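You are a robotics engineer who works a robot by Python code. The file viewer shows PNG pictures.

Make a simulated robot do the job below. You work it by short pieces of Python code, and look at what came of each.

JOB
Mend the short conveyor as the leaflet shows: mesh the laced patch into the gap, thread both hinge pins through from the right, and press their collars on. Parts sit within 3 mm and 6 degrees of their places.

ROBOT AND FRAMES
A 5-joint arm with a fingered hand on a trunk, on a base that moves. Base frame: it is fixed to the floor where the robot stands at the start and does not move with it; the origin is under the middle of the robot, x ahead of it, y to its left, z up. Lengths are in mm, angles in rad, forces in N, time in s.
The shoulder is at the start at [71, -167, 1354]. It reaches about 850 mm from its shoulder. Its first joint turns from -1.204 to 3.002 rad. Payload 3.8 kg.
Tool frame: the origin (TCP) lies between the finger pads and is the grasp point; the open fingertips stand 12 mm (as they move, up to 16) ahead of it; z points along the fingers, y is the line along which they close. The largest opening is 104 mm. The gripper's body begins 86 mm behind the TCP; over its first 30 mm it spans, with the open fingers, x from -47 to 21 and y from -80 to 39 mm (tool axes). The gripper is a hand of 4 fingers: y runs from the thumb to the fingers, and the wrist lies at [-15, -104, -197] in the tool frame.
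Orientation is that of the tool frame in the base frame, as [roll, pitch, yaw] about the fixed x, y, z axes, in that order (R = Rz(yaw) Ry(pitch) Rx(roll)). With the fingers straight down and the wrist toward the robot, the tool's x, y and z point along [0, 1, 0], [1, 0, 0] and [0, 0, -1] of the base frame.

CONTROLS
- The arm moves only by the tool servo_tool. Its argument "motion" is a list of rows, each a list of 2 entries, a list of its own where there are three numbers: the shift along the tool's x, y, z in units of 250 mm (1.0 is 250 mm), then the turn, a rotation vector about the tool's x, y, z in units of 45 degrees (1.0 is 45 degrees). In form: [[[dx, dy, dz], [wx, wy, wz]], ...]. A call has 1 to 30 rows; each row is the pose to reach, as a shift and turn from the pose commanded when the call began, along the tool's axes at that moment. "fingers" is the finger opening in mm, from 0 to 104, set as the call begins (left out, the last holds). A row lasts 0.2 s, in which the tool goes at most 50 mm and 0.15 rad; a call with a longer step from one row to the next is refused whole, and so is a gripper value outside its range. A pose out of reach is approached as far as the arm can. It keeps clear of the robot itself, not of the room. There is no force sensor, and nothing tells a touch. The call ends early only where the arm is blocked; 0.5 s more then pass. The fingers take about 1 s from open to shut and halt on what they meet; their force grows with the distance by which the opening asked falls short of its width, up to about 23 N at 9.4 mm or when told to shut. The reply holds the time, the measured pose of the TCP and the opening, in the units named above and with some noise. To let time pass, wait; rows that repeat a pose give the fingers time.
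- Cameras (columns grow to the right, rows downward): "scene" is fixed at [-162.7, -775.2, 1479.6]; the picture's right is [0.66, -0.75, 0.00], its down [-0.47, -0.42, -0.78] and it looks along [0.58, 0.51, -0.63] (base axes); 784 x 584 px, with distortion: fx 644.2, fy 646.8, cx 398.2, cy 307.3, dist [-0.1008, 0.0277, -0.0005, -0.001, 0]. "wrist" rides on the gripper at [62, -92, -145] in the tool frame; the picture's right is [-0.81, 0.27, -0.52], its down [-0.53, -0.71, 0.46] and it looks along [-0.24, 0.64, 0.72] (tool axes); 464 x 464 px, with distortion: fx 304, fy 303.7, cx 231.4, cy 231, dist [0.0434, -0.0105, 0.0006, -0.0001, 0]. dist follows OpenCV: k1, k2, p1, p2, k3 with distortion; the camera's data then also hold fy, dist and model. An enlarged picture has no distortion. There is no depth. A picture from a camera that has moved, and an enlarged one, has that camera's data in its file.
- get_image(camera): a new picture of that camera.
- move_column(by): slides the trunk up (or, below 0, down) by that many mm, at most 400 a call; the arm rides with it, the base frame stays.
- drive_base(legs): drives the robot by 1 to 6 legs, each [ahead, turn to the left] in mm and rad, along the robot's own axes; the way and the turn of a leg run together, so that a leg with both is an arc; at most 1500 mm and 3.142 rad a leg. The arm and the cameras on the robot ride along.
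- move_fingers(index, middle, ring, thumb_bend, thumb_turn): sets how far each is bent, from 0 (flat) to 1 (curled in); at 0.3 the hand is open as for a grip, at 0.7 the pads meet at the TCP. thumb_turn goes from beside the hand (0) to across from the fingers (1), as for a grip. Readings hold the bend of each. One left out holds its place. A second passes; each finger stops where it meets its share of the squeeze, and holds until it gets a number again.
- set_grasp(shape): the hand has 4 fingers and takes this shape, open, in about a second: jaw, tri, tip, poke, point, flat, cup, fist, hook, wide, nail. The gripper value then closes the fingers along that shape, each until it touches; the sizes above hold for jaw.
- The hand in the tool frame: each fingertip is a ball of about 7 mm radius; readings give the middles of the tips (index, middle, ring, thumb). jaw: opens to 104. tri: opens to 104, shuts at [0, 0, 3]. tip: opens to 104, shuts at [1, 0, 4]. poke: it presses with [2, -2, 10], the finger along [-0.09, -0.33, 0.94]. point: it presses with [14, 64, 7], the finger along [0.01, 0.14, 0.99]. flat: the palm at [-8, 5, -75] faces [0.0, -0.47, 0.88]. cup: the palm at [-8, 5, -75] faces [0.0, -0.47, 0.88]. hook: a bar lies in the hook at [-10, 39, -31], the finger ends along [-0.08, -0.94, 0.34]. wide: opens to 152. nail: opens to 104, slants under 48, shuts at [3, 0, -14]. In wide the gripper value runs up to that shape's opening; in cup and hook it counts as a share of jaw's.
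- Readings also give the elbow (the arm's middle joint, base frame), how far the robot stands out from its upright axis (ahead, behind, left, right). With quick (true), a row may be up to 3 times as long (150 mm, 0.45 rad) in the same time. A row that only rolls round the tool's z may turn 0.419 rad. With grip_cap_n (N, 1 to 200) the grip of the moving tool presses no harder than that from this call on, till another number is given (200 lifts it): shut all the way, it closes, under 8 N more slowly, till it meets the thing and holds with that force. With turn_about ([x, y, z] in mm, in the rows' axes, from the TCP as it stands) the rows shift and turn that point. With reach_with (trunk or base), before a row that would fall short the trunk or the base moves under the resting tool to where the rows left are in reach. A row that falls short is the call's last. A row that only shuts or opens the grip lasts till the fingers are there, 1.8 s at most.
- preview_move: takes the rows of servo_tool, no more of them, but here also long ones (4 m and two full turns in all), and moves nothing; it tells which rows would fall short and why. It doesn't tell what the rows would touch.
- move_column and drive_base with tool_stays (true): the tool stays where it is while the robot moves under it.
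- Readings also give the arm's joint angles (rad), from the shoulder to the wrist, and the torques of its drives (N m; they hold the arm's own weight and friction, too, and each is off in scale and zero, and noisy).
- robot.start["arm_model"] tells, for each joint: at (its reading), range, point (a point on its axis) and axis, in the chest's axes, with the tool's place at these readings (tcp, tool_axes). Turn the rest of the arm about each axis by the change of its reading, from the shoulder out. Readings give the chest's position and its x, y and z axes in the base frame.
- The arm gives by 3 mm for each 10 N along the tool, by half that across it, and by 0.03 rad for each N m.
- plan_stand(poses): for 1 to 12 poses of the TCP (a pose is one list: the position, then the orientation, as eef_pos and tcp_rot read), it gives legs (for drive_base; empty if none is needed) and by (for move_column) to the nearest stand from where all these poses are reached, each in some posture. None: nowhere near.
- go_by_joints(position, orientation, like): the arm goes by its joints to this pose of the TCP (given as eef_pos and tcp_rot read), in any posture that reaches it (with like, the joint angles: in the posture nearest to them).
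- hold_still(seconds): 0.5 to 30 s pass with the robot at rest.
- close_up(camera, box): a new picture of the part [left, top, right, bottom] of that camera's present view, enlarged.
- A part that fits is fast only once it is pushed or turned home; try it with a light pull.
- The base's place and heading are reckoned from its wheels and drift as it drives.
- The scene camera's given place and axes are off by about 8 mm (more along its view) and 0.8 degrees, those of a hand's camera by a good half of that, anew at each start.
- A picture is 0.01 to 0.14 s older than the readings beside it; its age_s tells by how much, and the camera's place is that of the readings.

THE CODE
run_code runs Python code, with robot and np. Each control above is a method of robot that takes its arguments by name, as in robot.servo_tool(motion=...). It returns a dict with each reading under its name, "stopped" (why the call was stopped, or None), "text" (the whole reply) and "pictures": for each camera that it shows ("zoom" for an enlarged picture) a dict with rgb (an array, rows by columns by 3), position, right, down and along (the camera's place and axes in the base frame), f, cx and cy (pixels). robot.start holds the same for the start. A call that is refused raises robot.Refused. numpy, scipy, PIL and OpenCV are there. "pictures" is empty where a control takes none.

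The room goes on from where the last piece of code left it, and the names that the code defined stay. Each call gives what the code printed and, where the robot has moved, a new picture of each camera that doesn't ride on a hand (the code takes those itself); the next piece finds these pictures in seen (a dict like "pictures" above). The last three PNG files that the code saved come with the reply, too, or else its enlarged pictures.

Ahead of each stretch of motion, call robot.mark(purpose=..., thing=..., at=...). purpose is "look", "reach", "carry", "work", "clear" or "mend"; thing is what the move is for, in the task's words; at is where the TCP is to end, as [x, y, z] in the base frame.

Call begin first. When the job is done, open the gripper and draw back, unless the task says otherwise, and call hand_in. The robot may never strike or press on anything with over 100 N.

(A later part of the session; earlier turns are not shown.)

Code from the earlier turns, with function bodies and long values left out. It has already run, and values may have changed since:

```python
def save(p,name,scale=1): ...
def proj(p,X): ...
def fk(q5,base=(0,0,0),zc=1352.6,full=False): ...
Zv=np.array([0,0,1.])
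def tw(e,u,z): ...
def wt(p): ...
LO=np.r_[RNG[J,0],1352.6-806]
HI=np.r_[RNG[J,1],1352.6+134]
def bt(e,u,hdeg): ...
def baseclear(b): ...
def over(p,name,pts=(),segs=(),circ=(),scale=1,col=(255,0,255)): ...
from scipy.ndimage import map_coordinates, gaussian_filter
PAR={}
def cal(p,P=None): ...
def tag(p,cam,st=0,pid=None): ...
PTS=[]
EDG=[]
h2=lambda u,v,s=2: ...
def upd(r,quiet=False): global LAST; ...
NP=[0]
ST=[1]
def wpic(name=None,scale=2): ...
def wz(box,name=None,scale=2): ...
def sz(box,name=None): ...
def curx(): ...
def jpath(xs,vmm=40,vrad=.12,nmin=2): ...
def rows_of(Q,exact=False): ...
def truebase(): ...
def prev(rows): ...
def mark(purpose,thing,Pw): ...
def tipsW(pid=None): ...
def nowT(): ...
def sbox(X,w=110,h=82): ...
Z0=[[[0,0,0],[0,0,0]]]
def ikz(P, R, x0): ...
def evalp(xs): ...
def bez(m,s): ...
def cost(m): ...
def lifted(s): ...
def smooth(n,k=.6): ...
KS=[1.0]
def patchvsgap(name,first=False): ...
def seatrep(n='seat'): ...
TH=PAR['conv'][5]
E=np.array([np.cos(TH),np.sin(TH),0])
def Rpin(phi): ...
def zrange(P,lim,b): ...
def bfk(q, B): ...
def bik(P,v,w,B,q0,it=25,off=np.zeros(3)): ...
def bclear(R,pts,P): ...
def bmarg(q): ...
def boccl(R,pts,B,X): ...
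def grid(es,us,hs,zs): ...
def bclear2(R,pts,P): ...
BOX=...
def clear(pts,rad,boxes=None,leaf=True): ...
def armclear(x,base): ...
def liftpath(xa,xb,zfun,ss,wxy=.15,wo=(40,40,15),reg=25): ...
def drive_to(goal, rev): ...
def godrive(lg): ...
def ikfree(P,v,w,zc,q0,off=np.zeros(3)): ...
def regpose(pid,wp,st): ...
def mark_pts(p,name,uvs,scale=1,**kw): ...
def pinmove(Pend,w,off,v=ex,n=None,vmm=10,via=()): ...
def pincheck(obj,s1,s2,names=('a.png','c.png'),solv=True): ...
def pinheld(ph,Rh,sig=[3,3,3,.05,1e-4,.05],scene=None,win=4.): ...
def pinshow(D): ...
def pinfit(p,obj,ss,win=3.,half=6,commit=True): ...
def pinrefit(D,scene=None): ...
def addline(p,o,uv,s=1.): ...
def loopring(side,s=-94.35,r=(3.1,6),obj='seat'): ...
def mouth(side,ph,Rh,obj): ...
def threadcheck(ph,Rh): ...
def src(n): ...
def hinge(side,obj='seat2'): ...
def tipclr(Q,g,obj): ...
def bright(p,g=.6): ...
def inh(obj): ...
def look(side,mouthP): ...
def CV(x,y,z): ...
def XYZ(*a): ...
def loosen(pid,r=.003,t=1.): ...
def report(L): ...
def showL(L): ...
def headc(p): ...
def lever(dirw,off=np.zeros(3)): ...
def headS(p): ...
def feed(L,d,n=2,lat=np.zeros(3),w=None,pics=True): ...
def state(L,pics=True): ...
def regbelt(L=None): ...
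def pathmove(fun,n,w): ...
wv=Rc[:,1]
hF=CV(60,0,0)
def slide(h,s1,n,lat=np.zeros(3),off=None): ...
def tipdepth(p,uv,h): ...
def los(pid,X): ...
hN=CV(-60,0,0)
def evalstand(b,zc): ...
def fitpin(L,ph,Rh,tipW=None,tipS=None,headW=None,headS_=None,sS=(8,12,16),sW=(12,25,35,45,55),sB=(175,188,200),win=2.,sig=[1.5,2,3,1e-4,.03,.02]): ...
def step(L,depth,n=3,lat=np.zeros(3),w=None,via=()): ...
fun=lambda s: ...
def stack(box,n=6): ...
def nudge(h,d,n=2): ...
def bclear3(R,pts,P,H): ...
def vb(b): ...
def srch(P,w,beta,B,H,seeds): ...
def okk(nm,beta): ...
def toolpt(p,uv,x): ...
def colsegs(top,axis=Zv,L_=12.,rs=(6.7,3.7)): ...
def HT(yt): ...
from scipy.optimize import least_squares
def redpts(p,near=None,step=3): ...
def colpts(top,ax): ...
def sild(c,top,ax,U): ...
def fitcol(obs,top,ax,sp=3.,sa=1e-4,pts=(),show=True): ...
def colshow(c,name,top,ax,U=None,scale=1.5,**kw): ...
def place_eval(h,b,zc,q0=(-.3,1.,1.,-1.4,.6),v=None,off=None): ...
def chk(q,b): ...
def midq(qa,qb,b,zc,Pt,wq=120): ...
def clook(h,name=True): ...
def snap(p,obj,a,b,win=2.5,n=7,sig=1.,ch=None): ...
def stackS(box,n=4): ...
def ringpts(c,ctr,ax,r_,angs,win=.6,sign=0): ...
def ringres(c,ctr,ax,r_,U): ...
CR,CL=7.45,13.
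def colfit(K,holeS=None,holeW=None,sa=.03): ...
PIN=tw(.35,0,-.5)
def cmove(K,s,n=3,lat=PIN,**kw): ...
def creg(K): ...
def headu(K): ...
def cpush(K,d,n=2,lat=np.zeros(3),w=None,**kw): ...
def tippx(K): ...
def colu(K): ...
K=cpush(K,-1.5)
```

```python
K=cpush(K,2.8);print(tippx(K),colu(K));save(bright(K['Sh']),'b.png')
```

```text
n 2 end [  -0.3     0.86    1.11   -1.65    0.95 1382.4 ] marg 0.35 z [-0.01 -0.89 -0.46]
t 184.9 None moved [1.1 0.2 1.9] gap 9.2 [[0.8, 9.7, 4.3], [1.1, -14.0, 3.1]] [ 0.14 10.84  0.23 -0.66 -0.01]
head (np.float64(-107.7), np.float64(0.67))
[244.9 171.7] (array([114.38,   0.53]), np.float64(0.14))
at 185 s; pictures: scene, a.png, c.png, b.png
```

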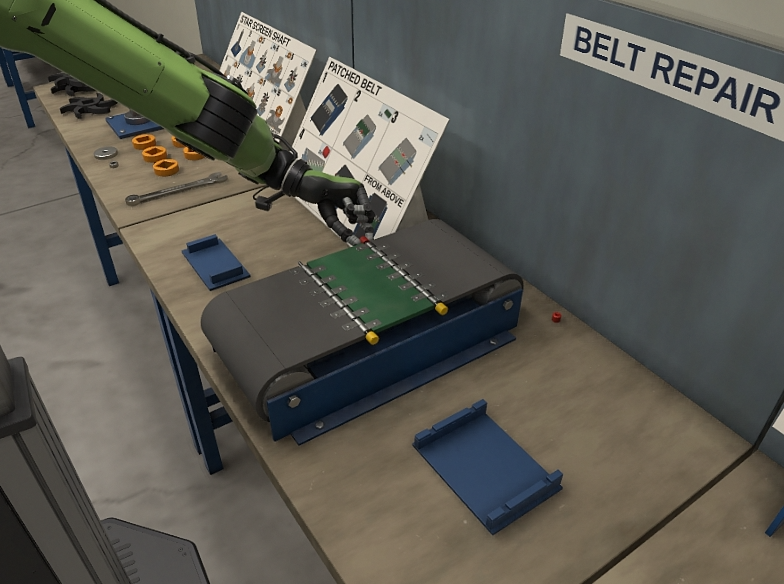

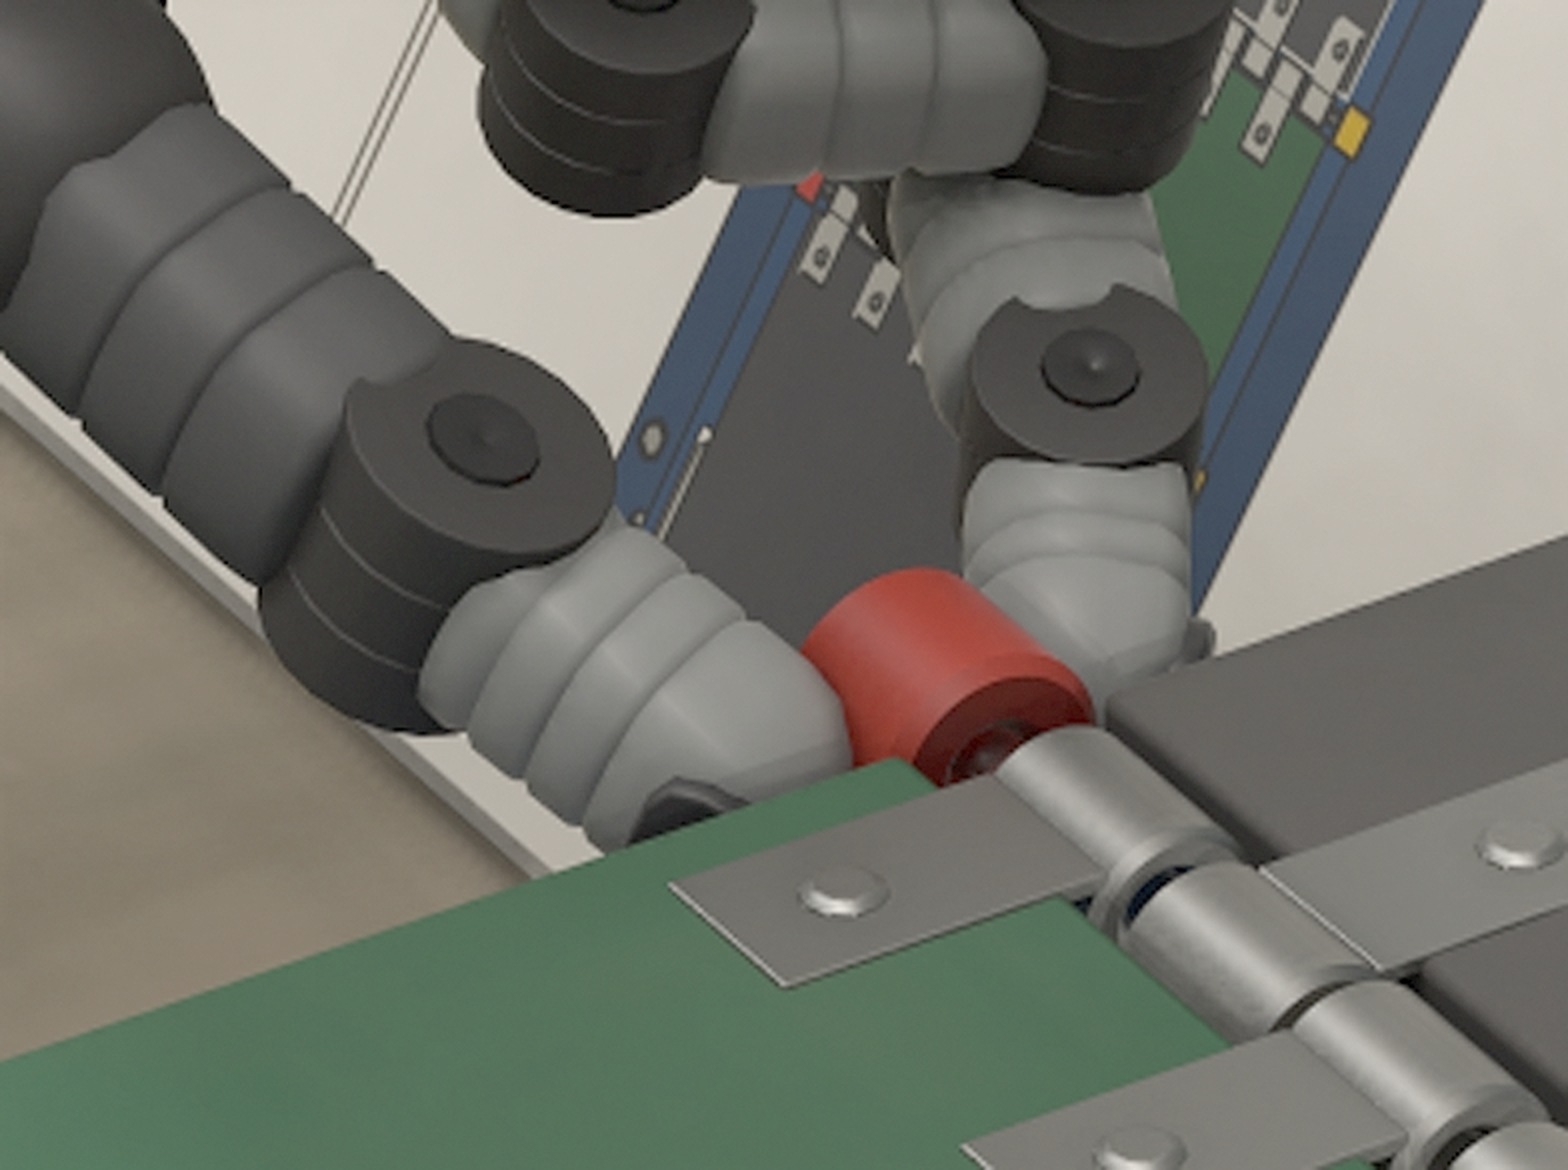

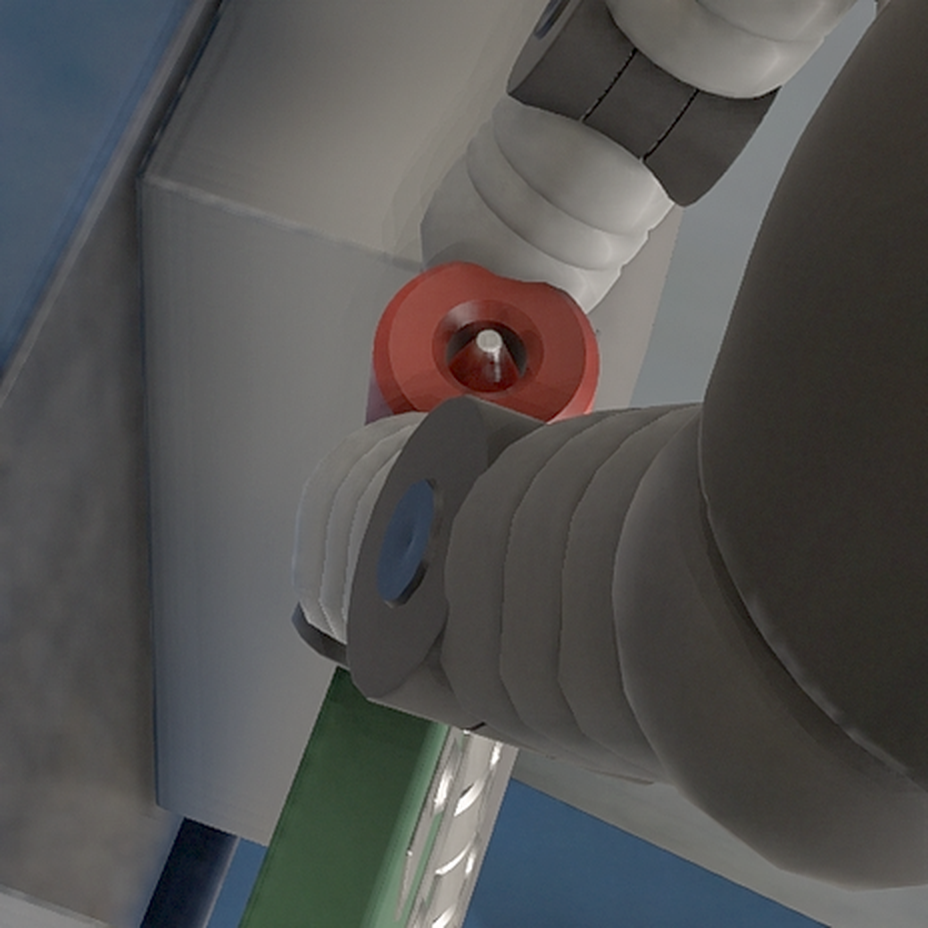

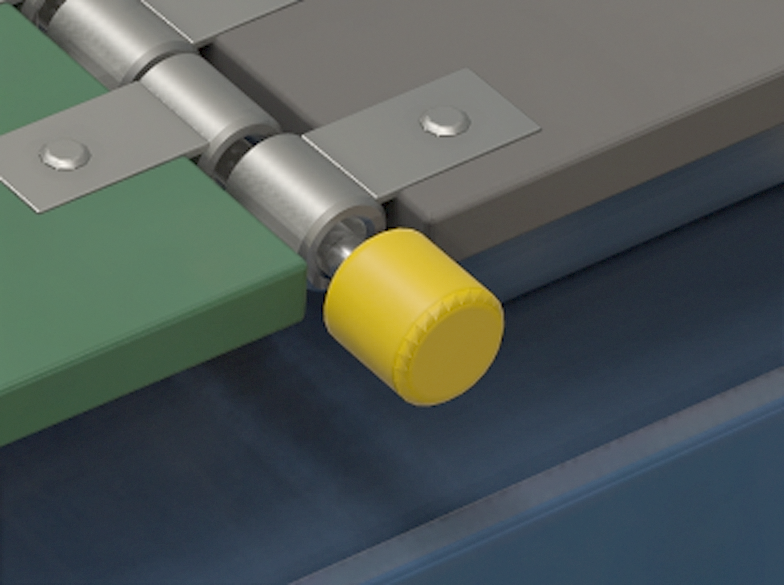

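```python
OC=np.array([.2,-.8,3.5]);C2=PAR['col2'][:3].copy();C2[2]=788.8
T5,B5=grid(range(-150,-29,20),range(-300,-99,25),range(15,56,5),range(1100,1351,50));print(len(B5));R5={}
for beta in(-35,-39):
    b=srch(C2,-Zv,beta,B5,HT(20),[[.8,.3,.9,-.8,1.1],[.3,.7,.9,-.6,1.5]]);R5[beta]=b;ok=(b['sc']>-900)&(b['m']>.3)&(b['ca']>20)&(b['ch']>5)
    print('beta',beta,b['ch'][ok].max().round(1))
    for u in range(-300,-99,25):
        s=''
        for e in range(-150,-29,20):
            k=ok&(T5[:,0]==e)&(T5[:,1]==u);hs=sorted(set(T5[k,2].astype(int).tolist()))
            if hs: s+=' e%d:%d-%d'%(e,hs[0],hs[-1])
        if s: print(' u',u,s)
T6,B6=grid(range(-210,-49,20),range(-275,1,25),range(80,126,5),range(1350,1476,25));b=srch(hN+wv*112,-wv,-37,B6,HT(13),[[-.4,.9,1.1,-1.6,1.]]);b2=srch(hN+wv*150,-wv,-37,B6,HT(13),[[-.4,.9,1.1,-1.6,1.]]);m=np.where((b['sc']>10)&(b2['sc']>10),np.minimum(b['m'],b2['m']),0)
for u in range(-275,1,25):
    s=''
    for e in range(-210,-49,20):
        k=np.nonzero((T6[:,0]==e)&(T6[:,1]==u))[0];i=k[m[k].argmax()];s+=' %d:%.2f@%d/%d'%(e,m[i],T6[i,2],T6[i,3]) if m[i]>0 else ''
    print(u,s)
```

```text
3402
beta -35 7.4
 u -300  e-150:45-50 e-130:45-55 e-110:45-50 e-90:45-55 e-70:45-55 e-50:45-55 e-30:45-55
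 u -275  e-150:45-50 e-130:40-50 e-110:40-55 e-90:40-50 e-70:40-50 e-50:40-50 e-30:40-50
 u -250  e-150:40-40 e-130:40-40 e-110:35-45 e-90:35-50 e-70:35-55 e-50:35-55 e-30:40-55
 u -225  e-150:40-40 e-130:35-40 e-110:35-40 e-90:30-45 e-70:30-55 e-50:30-55 e-30:35-55
 u -200  e-130:30-35 e-110:30-40 e-90:30-40 e-70:30-50 e-50:25-50 e-30:30-50
 u -175  e-130:30-30 e-110:25-35 e-90:25-40 e-70:25-45 e-50:25-45 e-30:25-55
 u -150  e-110:20-25 e-90:20-30 e-70:20-35 e-50:20-40 e-30:20-55
 u -125  e-110:25-25 e-90:20-25 e-70:15-30 e-50:15-35 e-30:15-55
 u -100  e-90:15-15 e-70:20-20 e-50:15-25 e-30:15-30
beta -39 8.1
 u -300  e-150:40-50 e-130:40-55 e-110:40-50 e-90:40-55 e-70:40-55 e-50:40-55 e-30:40-55
 u -275  e-150:40-45 e-130:35-50 e-110:35-55 e-90:35-55 e-70:35-55 e-50:40-55 e-30:40-55
 u -250  e-150:40-45 e-130:30-40 e-110:30-45 e-90:30-50 e-70:30-55 e-50:30-55 e-30:35-55
 u -225  e-150:35-35 e-130:30-45 e-110:25-50 e-90:25-45 e-70:25-55 e-50:25-55 e-30:30-50
 u -200  e-150:35-35 e-130:25-35 e-110:20-40 e-90:20-45 e-70:20-55 e-50:20-55 e-30:25-55
 u -175  e-130:25-25 e-110:20-35 e-90:15-40 e-70:15-50 e-50:15-55 e-30:15-55
 u -150  e-110:20-25 e-90:15-35 e-70:15-45 e-50:15-45 e-30:15-55
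 u -125  e-110:15-15 e-90:15-25 e-70:15-30 e-50:15-40 e-30:15-55
 u -100  e-70:15-15 e-50:15-20 e-30:15-30
-275  -210:0.24@120/1350 -190:0.23@105/1375 -170:0.26@105/1400 -150:0.23@110/1425 -130:0.24@120/1425 -110:0.28@110/1450 -90:0.24@100/1450 -70:0.27@110/1475 -50:0.23@105/1475
-250  -210:0.27@115/1375 -190:0.29@105/1400 -170:0.27@110/1425 -150:0.27@100/1425 -130:0.31@105/1450 -110:0.26@100/1450 -90:0.30@105/1475 -70:0.26@100/1475 -50:0.24@95/1475
-225  -210:0.33@110/1400 -190:0.29@105/1425 -170:0.30@100/1425 -150:0.34@105/1450 -130:0.30@95/1450 -110:0.33@105/1475 -90:0.30@95/1475 -70:0.25@95/1475 -50:0.23@90/1475
-200  -210:0.32@95/1400 -190:0.34@100/1425 -170:0.38@105/1450 -150:0.33@95/1450 -130:0.37@100/1475 -110:0.33@95/1475 -90:0.29@90/1475 -70:0.24@90/1475 -50:0.22@85/1475
-175  -210:0.39@100/1425 -190:0.37@105/1450 -170:0.37@95/1450 -150:0.41@100/1475 -130:0.36@95/1475 -110:0.32@90/1475 -90:0.29@85/1475 -70:0.24@85/1475 -50:0.22@80/1475
-150  -210:0.39@90/1425 -190:0.42@95/1450 -170:0.41@100/1475 -150:0.40@95/1475 -130:0.35@90/1475 -110:0.32@85/1475 -90:0.29@80/1475 -70:0.24@80/1475 -50:0.20@80/1475
-125  -210:0.47@100/1450 -190:0.41@90/1450 -170:0.45@95/1475 -150:0.40@85/1475 -130:0.35@85/1475 -110:0.32@125/1475 -90:0.27@80/1475 -70:0.23@80/1475 -50:0.19@80/1475
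-100  -210:0.47@90/1450 -190:0.49@100/1475 -170:0.45@110/1475 -150:0.40@85/1475 -130:0.36@80/1475 -110:0.32@125/1475 -90:0.27@80/1475 -70:0.23@80/1475 -50:0.19@80/1475
-75  -210:0.47@85/1450 -190:0.51@90/1475 -170:0.45@85/1475 -150:0.40@80/1475 -130:0.35@80/1475 -110:0.32@125/1475 -90:0.27@80/1475 -70:0.23@80/1475 -50:0.19@80/1475
-50  -210:0.53@95/1475 -190:0.51@85/1475 -170:0.46@80/1475 -150:0.41@120/1475 -130:0.35@80/1475 -110:0.32@125/1475 -90:0.27@80/1475 -70:0.23@80/1475 -50:0.19@80/1475
-25  -210:0.58@90/1475 -190:0.52@80/1475 -170:0.48@115/1475 -150:0.44@120/1475 -130:0.36@120/1475 -110:0.33@125/1475 -90:0.27@80/1475 -70:0.24@80/1475 -50:0.20@85/1475
0  -210:0.58@85/1475 -190:0.53@105/1475 -170:0.50@115/1475 -150:0.46@120/1475 -130:0.38@120/1475 -110:0.35@125/1475 -90:0.29@85/1475 -70:0.25@85/1475 -50:0.22@85/1475
at 185 s; pictures: none, as the robot has not moved
```

```python
for hd in(29,33,37):
  for beta in(-35,-39):
    zs=np.arange(1100,1351,50);b=srch(C2,-Zv,beta,np.array([[*bt(-98,-186,hd),z] for z in zs]),HT(20),[[.8,.3,.9,-.8,1.1],[.3,.7,.9,-.6,1.5]])
    print(hd,beta,[(int(z),round(b['m'][i].item(),2),int(b['ca'][i]),round(b['ch'][i].item(),1),int(np.degrees(np.arctan2(*wt(b['R'][i][:,1])[1::-1])))) for i,z in enumerate(zs) if b['sc'][i]>-900])
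tb=truebase();x0=curx();ZC=x0[5];P0,R0=nowT();OCc=K['tI']+K['aI']*CL/2
x1,e1,_,_=ikfree(hF+wv*140+Zv*6,K['aI'],-wv,ZC,x0,off=OCc)
qm=midq(x0[:5],np.array([.55,.45,.95,-.9,1.3]),tb,ZC,tw(450,260,1010));xm=np.r_[qm,ZC];print(xm.round(2))
Q=jpath([x1,xm],vmm=42,vrad=.12);print([chk(q,tb) for q in Q]);rows=rows_of(Q);print(prev(rows))
h0=tb[2];b1=(tb[0]-190*np.cos(h0),tb[1]-190*np.sin(h0),h0);h1=TH+np.radians(33);b2=(b1[0]+55*np.cos(h1),b1[1]+55*np.sin(h1),h1);print(wt([b2[0],b2[1],0]))
print([chk(xm,(b1[0],b1[1],h0+(h1-h0)*s)) for s in np.linspace(0,1,6)],chk(xm,b2),baseclear(b1),baseclear(b2))
```

```text
29 -35 [(1100, 0.71, 21, 7.4, -45), (1150, 0.57, 29, 6.3, -43), (1200, 0.34, 33, 5.1, -42)]
29 -39 [(1100, 0.75, 20, 6.5, -47), (1150, 0.61, 26, 7.5, -45), (1200, 0.39, 31, 7.5, -43)]
33 -35 [(1100, 0.77, 15, 3.5, -48), (1150, 0.64, 23, 5.9, -46), (1200, 0.44, 28, 6.7, -44)]
33 -39 [(1100, 0.81, 14, 4.9, -50), (1150, 0.68, 20, 6.0, -47), (1200, 0.48, 26, 7.4, -45), (1250, 0.05, 32, 7.2, -42)]
37 -35 [(1100, 0.82, 9, -1.1, -52), (1150, 0.7, 17, 1.9, -50), (1200, 0.52, 22, 5.4, -47), (1250, 0.19, 29, 6.4, -44)]
37 -39 [(1100, 0.86, 8, 0.6, -53), (1150, 0.74, 13, 4.0, -50), (1200, 0.55, 20, 6.0, -47), (1250, 0.23, 27, 7.9, -44)]
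[   0.15    0.81    1.41   -1.76    1.01 1382.4 ]
[([532.0, 11.0, 891.0], 156, 12), ([530.0, 29.0, 895.0], 166, 29), ([526.0, 43.0, 897.0], 171, 43), ([521.0, 66.0, 901.0], 180, 66), ([515.0, 98.0, 906.0], 193, 90), ([510.0, 137.0, 915.0], 204, 99), ([505.0, 181.0, 926.0], 208, 111), ([500.0, 224.0, 941.0], 209, 123), ([495.0, 260.0, 955.0], 214, 135), ([491.0, 286.0, 967.0], 218, 144)]
every row is in reach
[ -96.477 -184.572    0.   ]
[([476.0, 97.0, 967.0], 203, 119), ([523.0, -22.0, 967.0], 203, 60), ([547.0, -146.0, 967.0], 206, 60), ([548.0, -273.0, 967.0], 206, 74), ([525.0, -398.0, 967.0], 211, 143), ([481.0, -517.0, 967.0], 251, 147)] ([527.0, -487.0, 967.0], 236, 147) 248.91913363349494 216.68158068327932
at 185 s; pictures: scene
```

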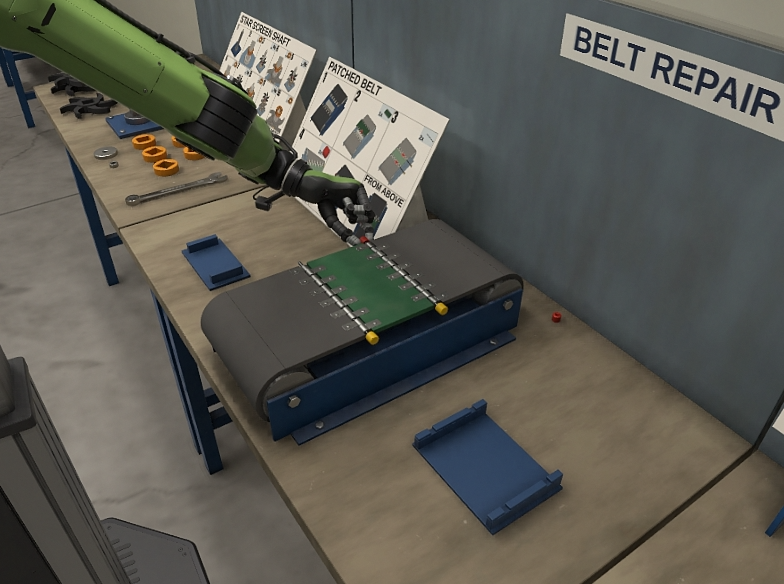

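```python
OI=np.array([0,20.5,4.3])
for zc in(1382,1290,1200):
  for g in(0,20,40):
    v=np.array([np.cos(np.radians(g)),0,np.sin(np.radians(g))]);B=np.array([[*b2,zc]])
    for q0 in([0.,.6,1.6,-.6,1.2],):
        q,err,R_,pts,p=bik(hN-wv*116,v,wv,B,np.array(q0),it=40,off=OI);H=HT(21)
        BX=BOX.pop(5);ca,ch=bclear3(R_,pts,p,H);BOX.insert(5,BX)
        print(zc,g,q[0].round(2),err.round(1),bmarg(q).round(2),ca.round(),ch.round(),'z',wt(R_[0][:,2]).round(2),'y',wt(R_[0][:,1]).round(2))
```

```text
1382 0 [-0.27  0.41  2.05 -1.32  0.78] [0.] [0.46] [160.] [5.] z [-0.06  0.   -1.  ] y [ 1.   -0.   -0.06]
1382 20 [-0.51  0.57  2.01 -0.72  1.16] [0.] [0.51] [144.] [11.] z [ 0.12  0.34 -0.93] y [ 0.99 -0.    0.12]
1382 40 [-0.58  0.64  1.81 -0.16  1.42] [0.] [0.57] [149.] [15.] z [ 0.14  0.64 -0.75] y [ 0.98 -0.    0.18]
1290 0 [-0.27  0.52  2.33 -1.53  0.86] [0.] [0.18] [147.] [6.] z [ 0.04 -0.   -1.  ] y [ 1.   -0.    0.04]
1290 20 [-0.58  0.84  2.3  -0.94  1.43] [0.] [0.22] [141.] [11.] z [ 0.14  0.34 -0.93] y [ 0.99 -0.    0.15]
1290 40 [-0.76  1.21  2.14 -0.44  2.1 ] [0.] [0.37] [169.] [14.] z [-0.05  0.64 -0.76] y [ 1.   -0.   -0.06]
1200 0 [-0.19  0.62  2.51 -1.74  0.9 ] [18.6] [0.] [97.] [11.] z [ 0.14 -0.03 -0.99] y [ 0.99 -0.02  0.14]
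1200 20 [-0.68  1.41  2.51 -1.11  2.  ] [5.7] [0.] [134.] [7.] z [ 0.16  0.33 -0.93] y [ 0.99 -0.    0.16]
1200 40 [-0.82  1.72  2.44 -0.78  2.63] [55.6] [0.08] [132.] [-21.] z [-0.09  0.58 -0.81] y [ 0.99 -0.05 -0.15]
at 185 s; pictures: none, as the robot has not moved
```

```python
qpush=np.array([-.51,.6,1.95,-.7,1.2]);qm=midq(x0[:5],qpush,tb,ZC,tw(385,180,1000));xm=np.r_[qm,ZC];print(xm.round(2))
Q=jpath([x1,xm],vmm=42,vrad=.12);print([chk(q,tb) for q in Q]);rows=rows_of(Q);pv=prev(rows);print(pv)
sw=[chk(xm,(tb[0]-s*np.cos(h0),tb[1]-s*np.sin(h0),h0)) for s in(60,130)]+[chk(xm,(b1[0],b1[1],h0+(h1-h0)*s)) for s in np.linspace(0,1,6)]+[chk(xm,b2)];print(sw)
if pv.startswith('every') and min(a[2] for a in sw)>40:
    mark('clear','first collar',fk(xm[:5],tb,ZC)[0])
    r=upd(robot.servo_tool(motion=Z0+rows,fingers=28))
    K['Sc']=sz(sbox(hF+wv*122,48,36));K['Sh']=sz(sbox(hF-wv*104,48,36));print(colu(K),headu(K));save(bright(K['Sc']),'a.png')
    wp=wpic();P,R=nowT();u_,v_=proj(cal(wp),hF+wv*110)[0];print(u_,v_)
    if 25<u_<440 and 25<v_<440: wz([u_-25,v_-25,u_+25,v_+25],'b.png')
```

```text
[  -0.51    0.99    2.03   -1.6     1.   1382.4 ]
[([531.0, 9.0, 891.0], 155, 10), ([530.0, 25.0, 894.0], 164, 25), ([528.0, 46.0, 899.0], 173, 47), ([523.0, 70.0, 905.0], 182, 71), ([514.0, 95.0, 912.0], 191, 97), ([501.0, 120.0, 920.0], 201, 115), ([484.0, 143.0, 928.0], 210, 135), ([464.0, 164.0, 936.0], 218, 143), ([443.0, 182.0, 943.0], 225, 151), ([423.0, 195.0, 949.0], 231, 157), ([408.0, 203.0, 954.0], 235, 162)]
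every row is in reach
[([404.0, 143.0, 954.0], 221, 150), ([398.0, 74.0, 954.0], 201, 93), ([394.0, 14.0, 954.0], 186, 53), ([426.0, -88.0, 954.0], 182, 48), ([440.0, -194.0, 954.0], 182, 48), ([434.0, -301.0, 954.0], 182, 80), ([409.0, -404.0, 954.0], 198, 125), ([365.0, -502.0, 954.0], 237, 138), ([411.0, -472.0, 954.0], 220, 134)]
t 188.6 stop None tcp(e,u,z) [403.3 216.4 954.4] rot [-3.138, 0.645, 2.089] gap 28.9 
  q [-0.513, 0.988, 0.0, 2.03, 0.0, -1.599, 0.995] chest [-132.0, 12.0, 1382.4] base [-131.0, 13.9, 1.258] 
  tips [[0.3, 21.1, 3.8], [-7.2, -4.0, -48.8], [-25.1, -7.0, -56.0], [-0.1, -22.1, 3.7]] bend [0.59, 0.93, 0.95, 0.59, 1.0] tq [1.56, 7.96, 0.1, 3.12, 0.01, -0.08, 0.02]
(array([113.78,  -0.45]), np.float64(0.07)) (np.float64(-108.12), np.float64(0.54))
232.59842739419847 464.3636307937966
at 189 s; pictures: scene, a.png
```

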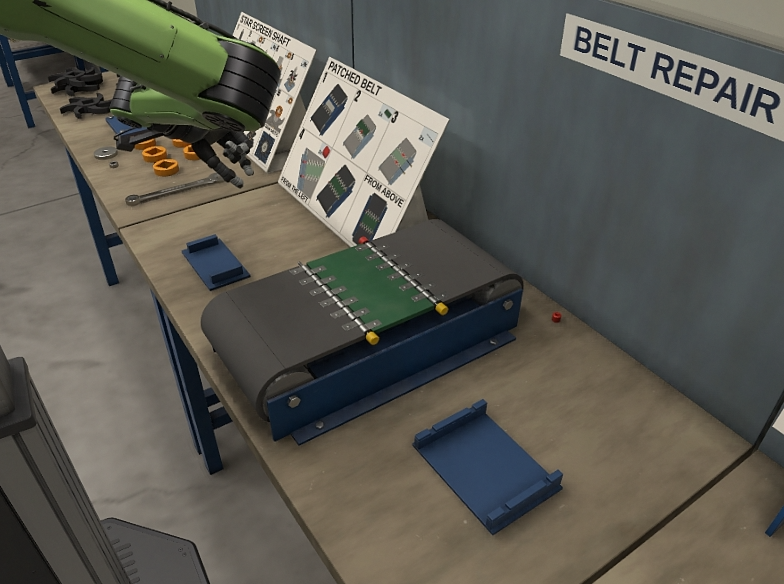

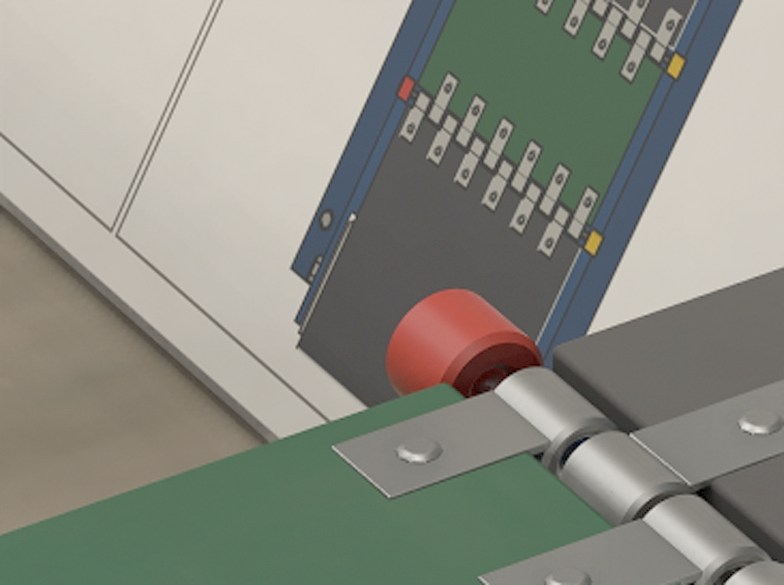

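```python
import inspect
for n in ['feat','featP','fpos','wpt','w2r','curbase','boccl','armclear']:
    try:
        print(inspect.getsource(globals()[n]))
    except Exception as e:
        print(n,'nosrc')
print([k for k in PAR if not k.startswith('pn')]);print(BOX);print(truebase(),curx(),ST,NP,len(PTS),len(EDG))
from collections import Counter
print(Counter((str(a[1]),str(a[2])) for a in PTS).most_common(80))
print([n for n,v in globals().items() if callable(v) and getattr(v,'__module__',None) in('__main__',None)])
```

```text
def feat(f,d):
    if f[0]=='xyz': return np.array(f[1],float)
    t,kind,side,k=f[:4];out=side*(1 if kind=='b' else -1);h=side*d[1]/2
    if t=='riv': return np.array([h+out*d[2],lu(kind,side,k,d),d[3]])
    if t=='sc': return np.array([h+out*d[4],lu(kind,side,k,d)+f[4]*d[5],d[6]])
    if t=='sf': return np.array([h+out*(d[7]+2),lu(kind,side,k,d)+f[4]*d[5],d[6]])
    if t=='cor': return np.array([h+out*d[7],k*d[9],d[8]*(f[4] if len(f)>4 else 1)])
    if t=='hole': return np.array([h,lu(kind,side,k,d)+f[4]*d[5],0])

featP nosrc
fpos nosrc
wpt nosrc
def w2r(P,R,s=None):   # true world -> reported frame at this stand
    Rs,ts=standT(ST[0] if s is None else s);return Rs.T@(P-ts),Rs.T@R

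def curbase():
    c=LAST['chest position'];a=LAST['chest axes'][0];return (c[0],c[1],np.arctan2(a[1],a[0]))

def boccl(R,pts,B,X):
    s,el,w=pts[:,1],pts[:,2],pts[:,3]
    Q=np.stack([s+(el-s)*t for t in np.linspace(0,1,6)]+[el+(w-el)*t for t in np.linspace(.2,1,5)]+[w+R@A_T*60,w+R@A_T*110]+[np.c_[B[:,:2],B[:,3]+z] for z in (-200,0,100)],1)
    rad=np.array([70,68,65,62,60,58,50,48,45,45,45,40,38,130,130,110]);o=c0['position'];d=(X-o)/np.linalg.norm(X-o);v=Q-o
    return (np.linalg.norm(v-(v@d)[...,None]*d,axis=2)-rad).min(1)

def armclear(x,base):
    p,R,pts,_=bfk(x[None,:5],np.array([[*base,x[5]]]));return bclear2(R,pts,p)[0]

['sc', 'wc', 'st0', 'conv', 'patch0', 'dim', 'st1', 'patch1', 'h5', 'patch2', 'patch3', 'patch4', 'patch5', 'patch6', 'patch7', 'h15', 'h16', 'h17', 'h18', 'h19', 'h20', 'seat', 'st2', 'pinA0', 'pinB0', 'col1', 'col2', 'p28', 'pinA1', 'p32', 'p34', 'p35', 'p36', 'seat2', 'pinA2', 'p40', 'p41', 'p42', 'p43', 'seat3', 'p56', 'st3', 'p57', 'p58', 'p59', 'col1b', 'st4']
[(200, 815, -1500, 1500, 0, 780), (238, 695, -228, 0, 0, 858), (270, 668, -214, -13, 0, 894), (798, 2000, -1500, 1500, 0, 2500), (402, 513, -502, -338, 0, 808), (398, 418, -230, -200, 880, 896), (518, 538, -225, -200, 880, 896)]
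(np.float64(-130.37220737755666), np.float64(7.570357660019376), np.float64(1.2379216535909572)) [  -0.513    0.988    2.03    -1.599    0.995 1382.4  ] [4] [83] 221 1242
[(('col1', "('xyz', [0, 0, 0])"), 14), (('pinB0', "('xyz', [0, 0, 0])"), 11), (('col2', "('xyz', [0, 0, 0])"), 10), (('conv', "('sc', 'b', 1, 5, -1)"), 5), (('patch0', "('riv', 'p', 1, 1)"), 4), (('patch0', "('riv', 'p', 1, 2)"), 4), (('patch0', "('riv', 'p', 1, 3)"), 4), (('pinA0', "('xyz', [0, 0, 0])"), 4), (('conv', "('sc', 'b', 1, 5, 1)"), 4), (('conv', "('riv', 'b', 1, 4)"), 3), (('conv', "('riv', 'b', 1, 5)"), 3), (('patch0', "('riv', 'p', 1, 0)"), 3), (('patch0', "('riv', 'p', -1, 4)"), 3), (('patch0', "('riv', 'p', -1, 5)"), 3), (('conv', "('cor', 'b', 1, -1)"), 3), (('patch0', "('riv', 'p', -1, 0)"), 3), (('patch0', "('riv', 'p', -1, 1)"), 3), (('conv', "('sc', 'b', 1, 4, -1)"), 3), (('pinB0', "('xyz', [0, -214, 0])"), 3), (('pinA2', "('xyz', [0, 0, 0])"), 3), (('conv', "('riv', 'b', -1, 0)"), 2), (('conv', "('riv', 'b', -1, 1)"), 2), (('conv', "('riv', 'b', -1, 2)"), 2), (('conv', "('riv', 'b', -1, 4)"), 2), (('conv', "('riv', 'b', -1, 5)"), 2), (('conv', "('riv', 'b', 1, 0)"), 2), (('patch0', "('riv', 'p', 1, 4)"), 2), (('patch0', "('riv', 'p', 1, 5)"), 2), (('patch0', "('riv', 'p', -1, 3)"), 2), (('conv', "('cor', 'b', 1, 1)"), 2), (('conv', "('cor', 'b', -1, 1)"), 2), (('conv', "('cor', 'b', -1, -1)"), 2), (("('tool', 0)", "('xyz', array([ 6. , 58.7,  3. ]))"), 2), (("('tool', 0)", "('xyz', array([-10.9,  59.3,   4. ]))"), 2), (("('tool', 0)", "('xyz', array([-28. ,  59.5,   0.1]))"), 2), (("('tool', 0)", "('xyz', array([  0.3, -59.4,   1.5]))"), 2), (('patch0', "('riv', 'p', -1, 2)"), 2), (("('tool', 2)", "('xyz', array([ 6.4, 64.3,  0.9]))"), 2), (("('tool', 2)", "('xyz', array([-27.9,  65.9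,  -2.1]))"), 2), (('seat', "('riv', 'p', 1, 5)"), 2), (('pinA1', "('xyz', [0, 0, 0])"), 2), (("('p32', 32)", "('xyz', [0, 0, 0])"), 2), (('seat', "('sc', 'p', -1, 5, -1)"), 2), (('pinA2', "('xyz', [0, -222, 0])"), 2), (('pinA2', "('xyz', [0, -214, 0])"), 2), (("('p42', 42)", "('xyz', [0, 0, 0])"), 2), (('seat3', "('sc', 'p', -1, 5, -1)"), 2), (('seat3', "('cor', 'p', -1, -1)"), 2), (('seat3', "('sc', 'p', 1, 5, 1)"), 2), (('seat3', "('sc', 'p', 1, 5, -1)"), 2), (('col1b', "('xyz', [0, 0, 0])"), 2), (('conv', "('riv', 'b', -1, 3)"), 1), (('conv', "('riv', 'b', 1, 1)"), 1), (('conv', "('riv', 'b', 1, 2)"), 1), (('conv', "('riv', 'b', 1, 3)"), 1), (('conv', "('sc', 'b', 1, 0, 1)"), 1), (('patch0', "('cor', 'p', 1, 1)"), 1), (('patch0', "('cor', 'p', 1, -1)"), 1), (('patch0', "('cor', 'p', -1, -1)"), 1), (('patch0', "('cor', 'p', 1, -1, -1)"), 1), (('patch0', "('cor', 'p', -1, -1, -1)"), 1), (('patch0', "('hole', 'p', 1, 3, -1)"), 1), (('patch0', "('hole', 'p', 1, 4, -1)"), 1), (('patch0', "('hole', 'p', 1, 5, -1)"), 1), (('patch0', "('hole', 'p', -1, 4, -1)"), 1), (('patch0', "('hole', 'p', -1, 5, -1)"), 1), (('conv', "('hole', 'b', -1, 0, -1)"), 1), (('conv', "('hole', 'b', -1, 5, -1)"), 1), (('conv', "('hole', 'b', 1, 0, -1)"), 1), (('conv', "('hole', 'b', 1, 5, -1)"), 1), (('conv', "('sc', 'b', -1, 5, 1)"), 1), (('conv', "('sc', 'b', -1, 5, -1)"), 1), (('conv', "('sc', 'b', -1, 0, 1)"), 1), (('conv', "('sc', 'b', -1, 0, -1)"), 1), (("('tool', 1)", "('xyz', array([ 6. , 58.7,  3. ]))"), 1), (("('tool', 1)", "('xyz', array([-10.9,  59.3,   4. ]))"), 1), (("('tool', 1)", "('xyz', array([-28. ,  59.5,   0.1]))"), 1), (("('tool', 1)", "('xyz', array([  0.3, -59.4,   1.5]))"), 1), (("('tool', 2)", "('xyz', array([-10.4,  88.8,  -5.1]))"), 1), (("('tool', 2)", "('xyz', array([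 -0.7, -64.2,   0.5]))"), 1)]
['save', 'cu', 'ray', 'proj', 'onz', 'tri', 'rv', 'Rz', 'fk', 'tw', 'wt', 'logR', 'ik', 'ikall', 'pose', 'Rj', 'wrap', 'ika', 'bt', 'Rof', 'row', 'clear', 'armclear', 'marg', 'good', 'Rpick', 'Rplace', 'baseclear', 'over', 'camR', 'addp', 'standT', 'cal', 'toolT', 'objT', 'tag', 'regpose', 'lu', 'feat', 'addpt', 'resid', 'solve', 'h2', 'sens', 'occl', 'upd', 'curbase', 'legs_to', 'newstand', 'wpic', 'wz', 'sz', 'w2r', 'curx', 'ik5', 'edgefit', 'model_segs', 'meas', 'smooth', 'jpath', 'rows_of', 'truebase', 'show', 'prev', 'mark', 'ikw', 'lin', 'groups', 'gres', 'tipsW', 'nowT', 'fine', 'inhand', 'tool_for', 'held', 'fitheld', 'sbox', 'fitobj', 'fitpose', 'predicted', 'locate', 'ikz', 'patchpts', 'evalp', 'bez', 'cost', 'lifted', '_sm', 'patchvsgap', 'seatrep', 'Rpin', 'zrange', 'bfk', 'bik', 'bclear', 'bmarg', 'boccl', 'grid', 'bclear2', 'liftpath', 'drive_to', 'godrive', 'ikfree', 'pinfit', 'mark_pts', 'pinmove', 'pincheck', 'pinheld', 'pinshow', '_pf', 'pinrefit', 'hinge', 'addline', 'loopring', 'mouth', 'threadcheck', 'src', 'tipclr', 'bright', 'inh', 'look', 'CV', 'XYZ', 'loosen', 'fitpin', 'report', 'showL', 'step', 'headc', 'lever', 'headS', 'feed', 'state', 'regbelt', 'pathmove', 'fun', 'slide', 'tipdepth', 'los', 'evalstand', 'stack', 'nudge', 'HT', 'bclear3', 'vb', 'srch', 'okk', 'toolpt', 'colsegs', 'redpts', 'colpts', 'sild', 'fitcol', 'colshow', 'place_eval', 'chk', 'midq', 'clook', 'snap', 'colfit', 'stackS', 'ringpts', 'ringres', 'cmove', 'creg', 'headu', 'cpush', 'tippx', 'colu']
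at 189 s; pictures: none, as the robot has not moved
```

```python
tb=truebase();print(wt([tb[0],tb[1],0]),np.degrees(tb[2]-TH),ZC,LO,HI,OC,KS)
p=robot.get_image(camera='scene')['pictures']['scene'];save(p,'a.png',1.3)
```

```text
[-128.053  -25.624    0.   ] 85.56659219091135 1382.4 [ -1.152  -0.401   0.035  -2.007  -3.002 546.6  ] [   2.967    2.566    2.513    2.007    3.002 1486.6  ] [ 0.2 -0.8  3.5] [0.6]
at 189 s; pictures: a.png
```

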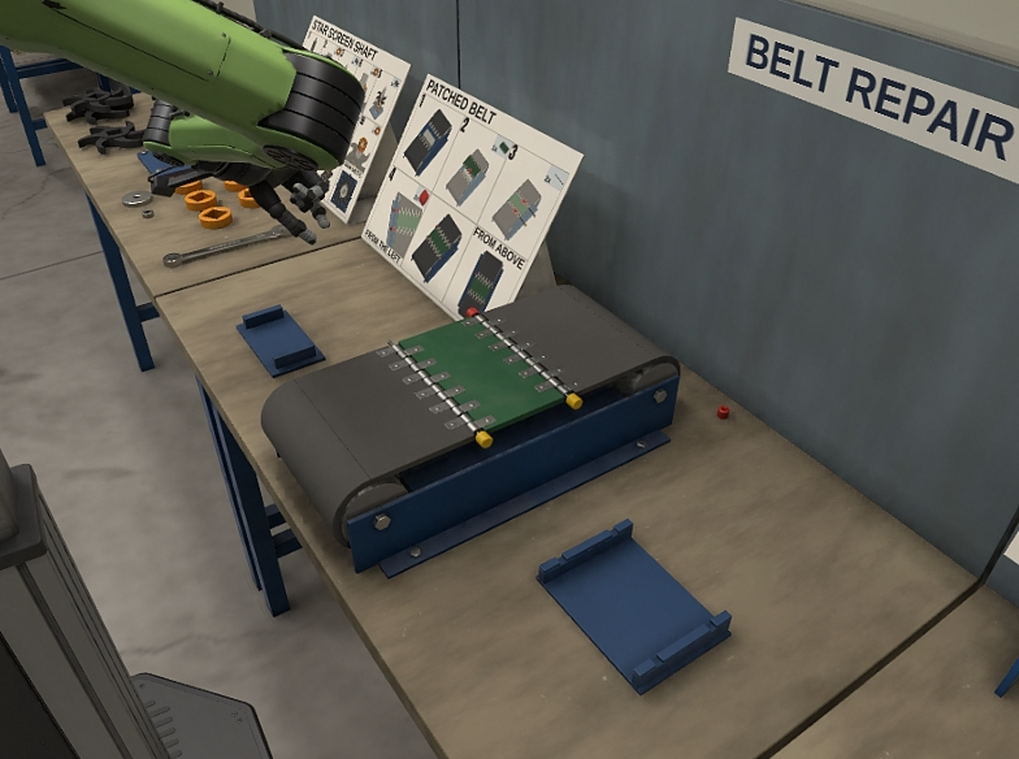

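```python
h0=truebase()[2];h1=TH+np.radians(33)
mark('reach','near hinge pin',hN-wv*140)
r=godrive([[-190,0],[0,float(h1-h0)],[55,0]])
wp=wpic('b.png',2);P,R=nowT();print(wt(P))
p=tag(robot.get_image(camera='scene')['pictures']['scene'],'scene');Sf=p
over(cal(p),'a.png',pts=list(tipsW()),scale=1.3)
over(cal(wp),'b.png',pts=[hN,hF,hN-wv*106,hF-wv*108,hF+wv*108,PAR['col2'][:3]],scale=2)
```

```text
t 193.7 stop None tcp(e,u,z) [ 399.7 -490.3  955. ] rot [-3.136, 0.642, 1.118] gap 28.9 
  q [-0.513, 0.986, 0.0, 2.026, 0.0, -1.597, 0.998] chest [-143.7, -153.5, 1384.5] base [-141.0, -154.4, 0.29] 
  tips [[0.3, 21.1, 3.8], [-7.2, -4.0, -48.8], [-25.1, -7.0, -56.0], [-0.1, -22.1, 3.7]] bend [0.59, 0.93, 0.95, 0.59, 1.0] tq [1.14, 8.27, 0.15, 3.5, 0.02, -0.1, 0.11]
stand [-101. -189.    0.] 30.1
[ 392.165 -504.021  955.634]
at 194 s; pictures: scene, a.png, b.png
```

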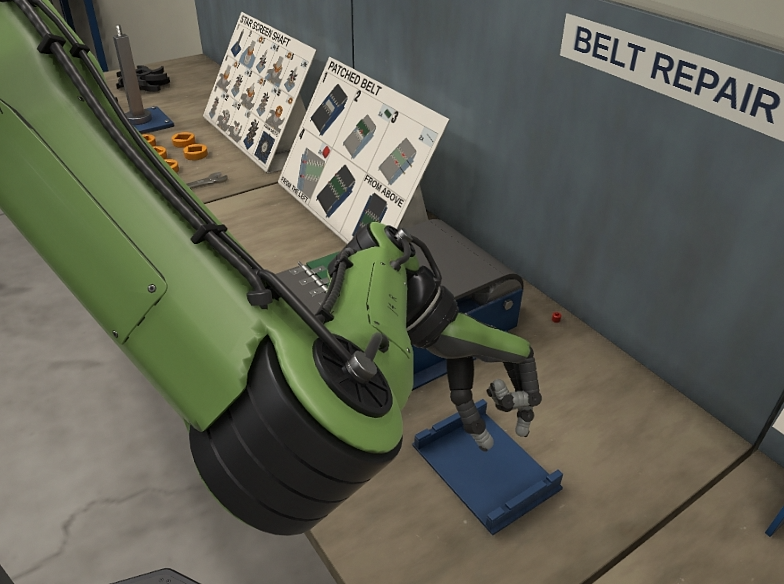

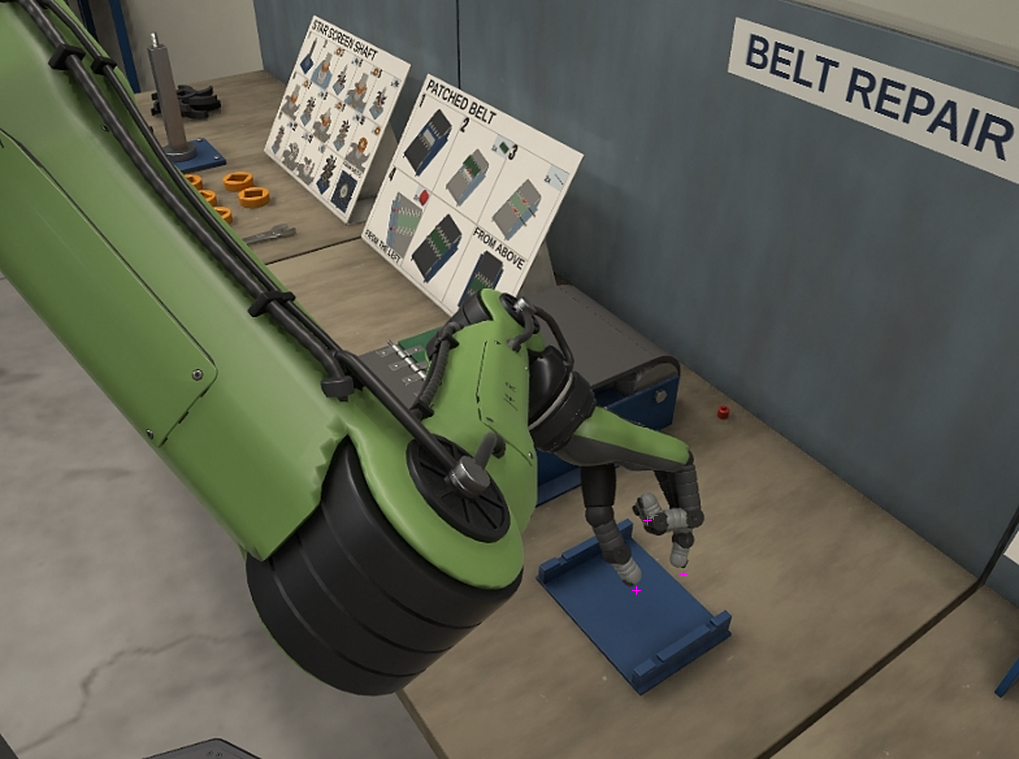

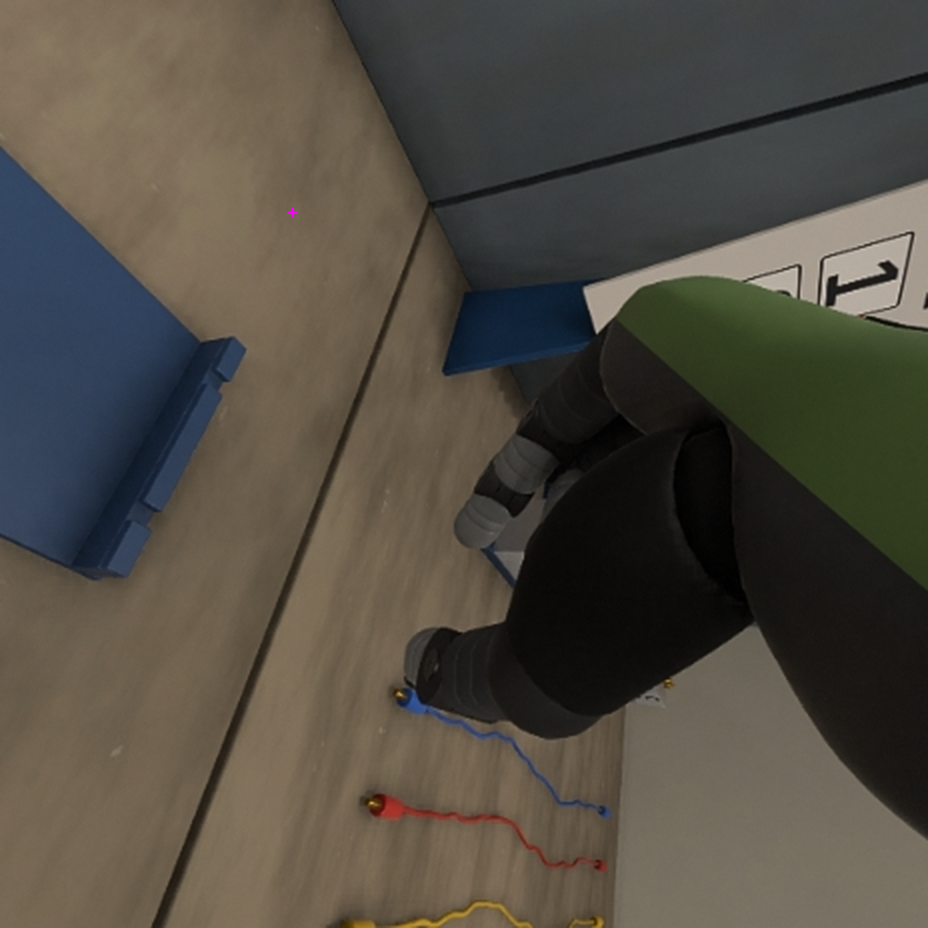

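```python
Z1=sz([440,360,580,540]);over(cal(Z1),'a.png',pts=list(tipsW()),scale=1.6)
Z2=wz([20,150,170,300],'b.png',2);print(Z1['rgb'].shape,Z2['rgb'].shape)
```

```text
(585, 784, 3) (464, 464, 3)
at 194 s; pictures: a.png, b.png
```

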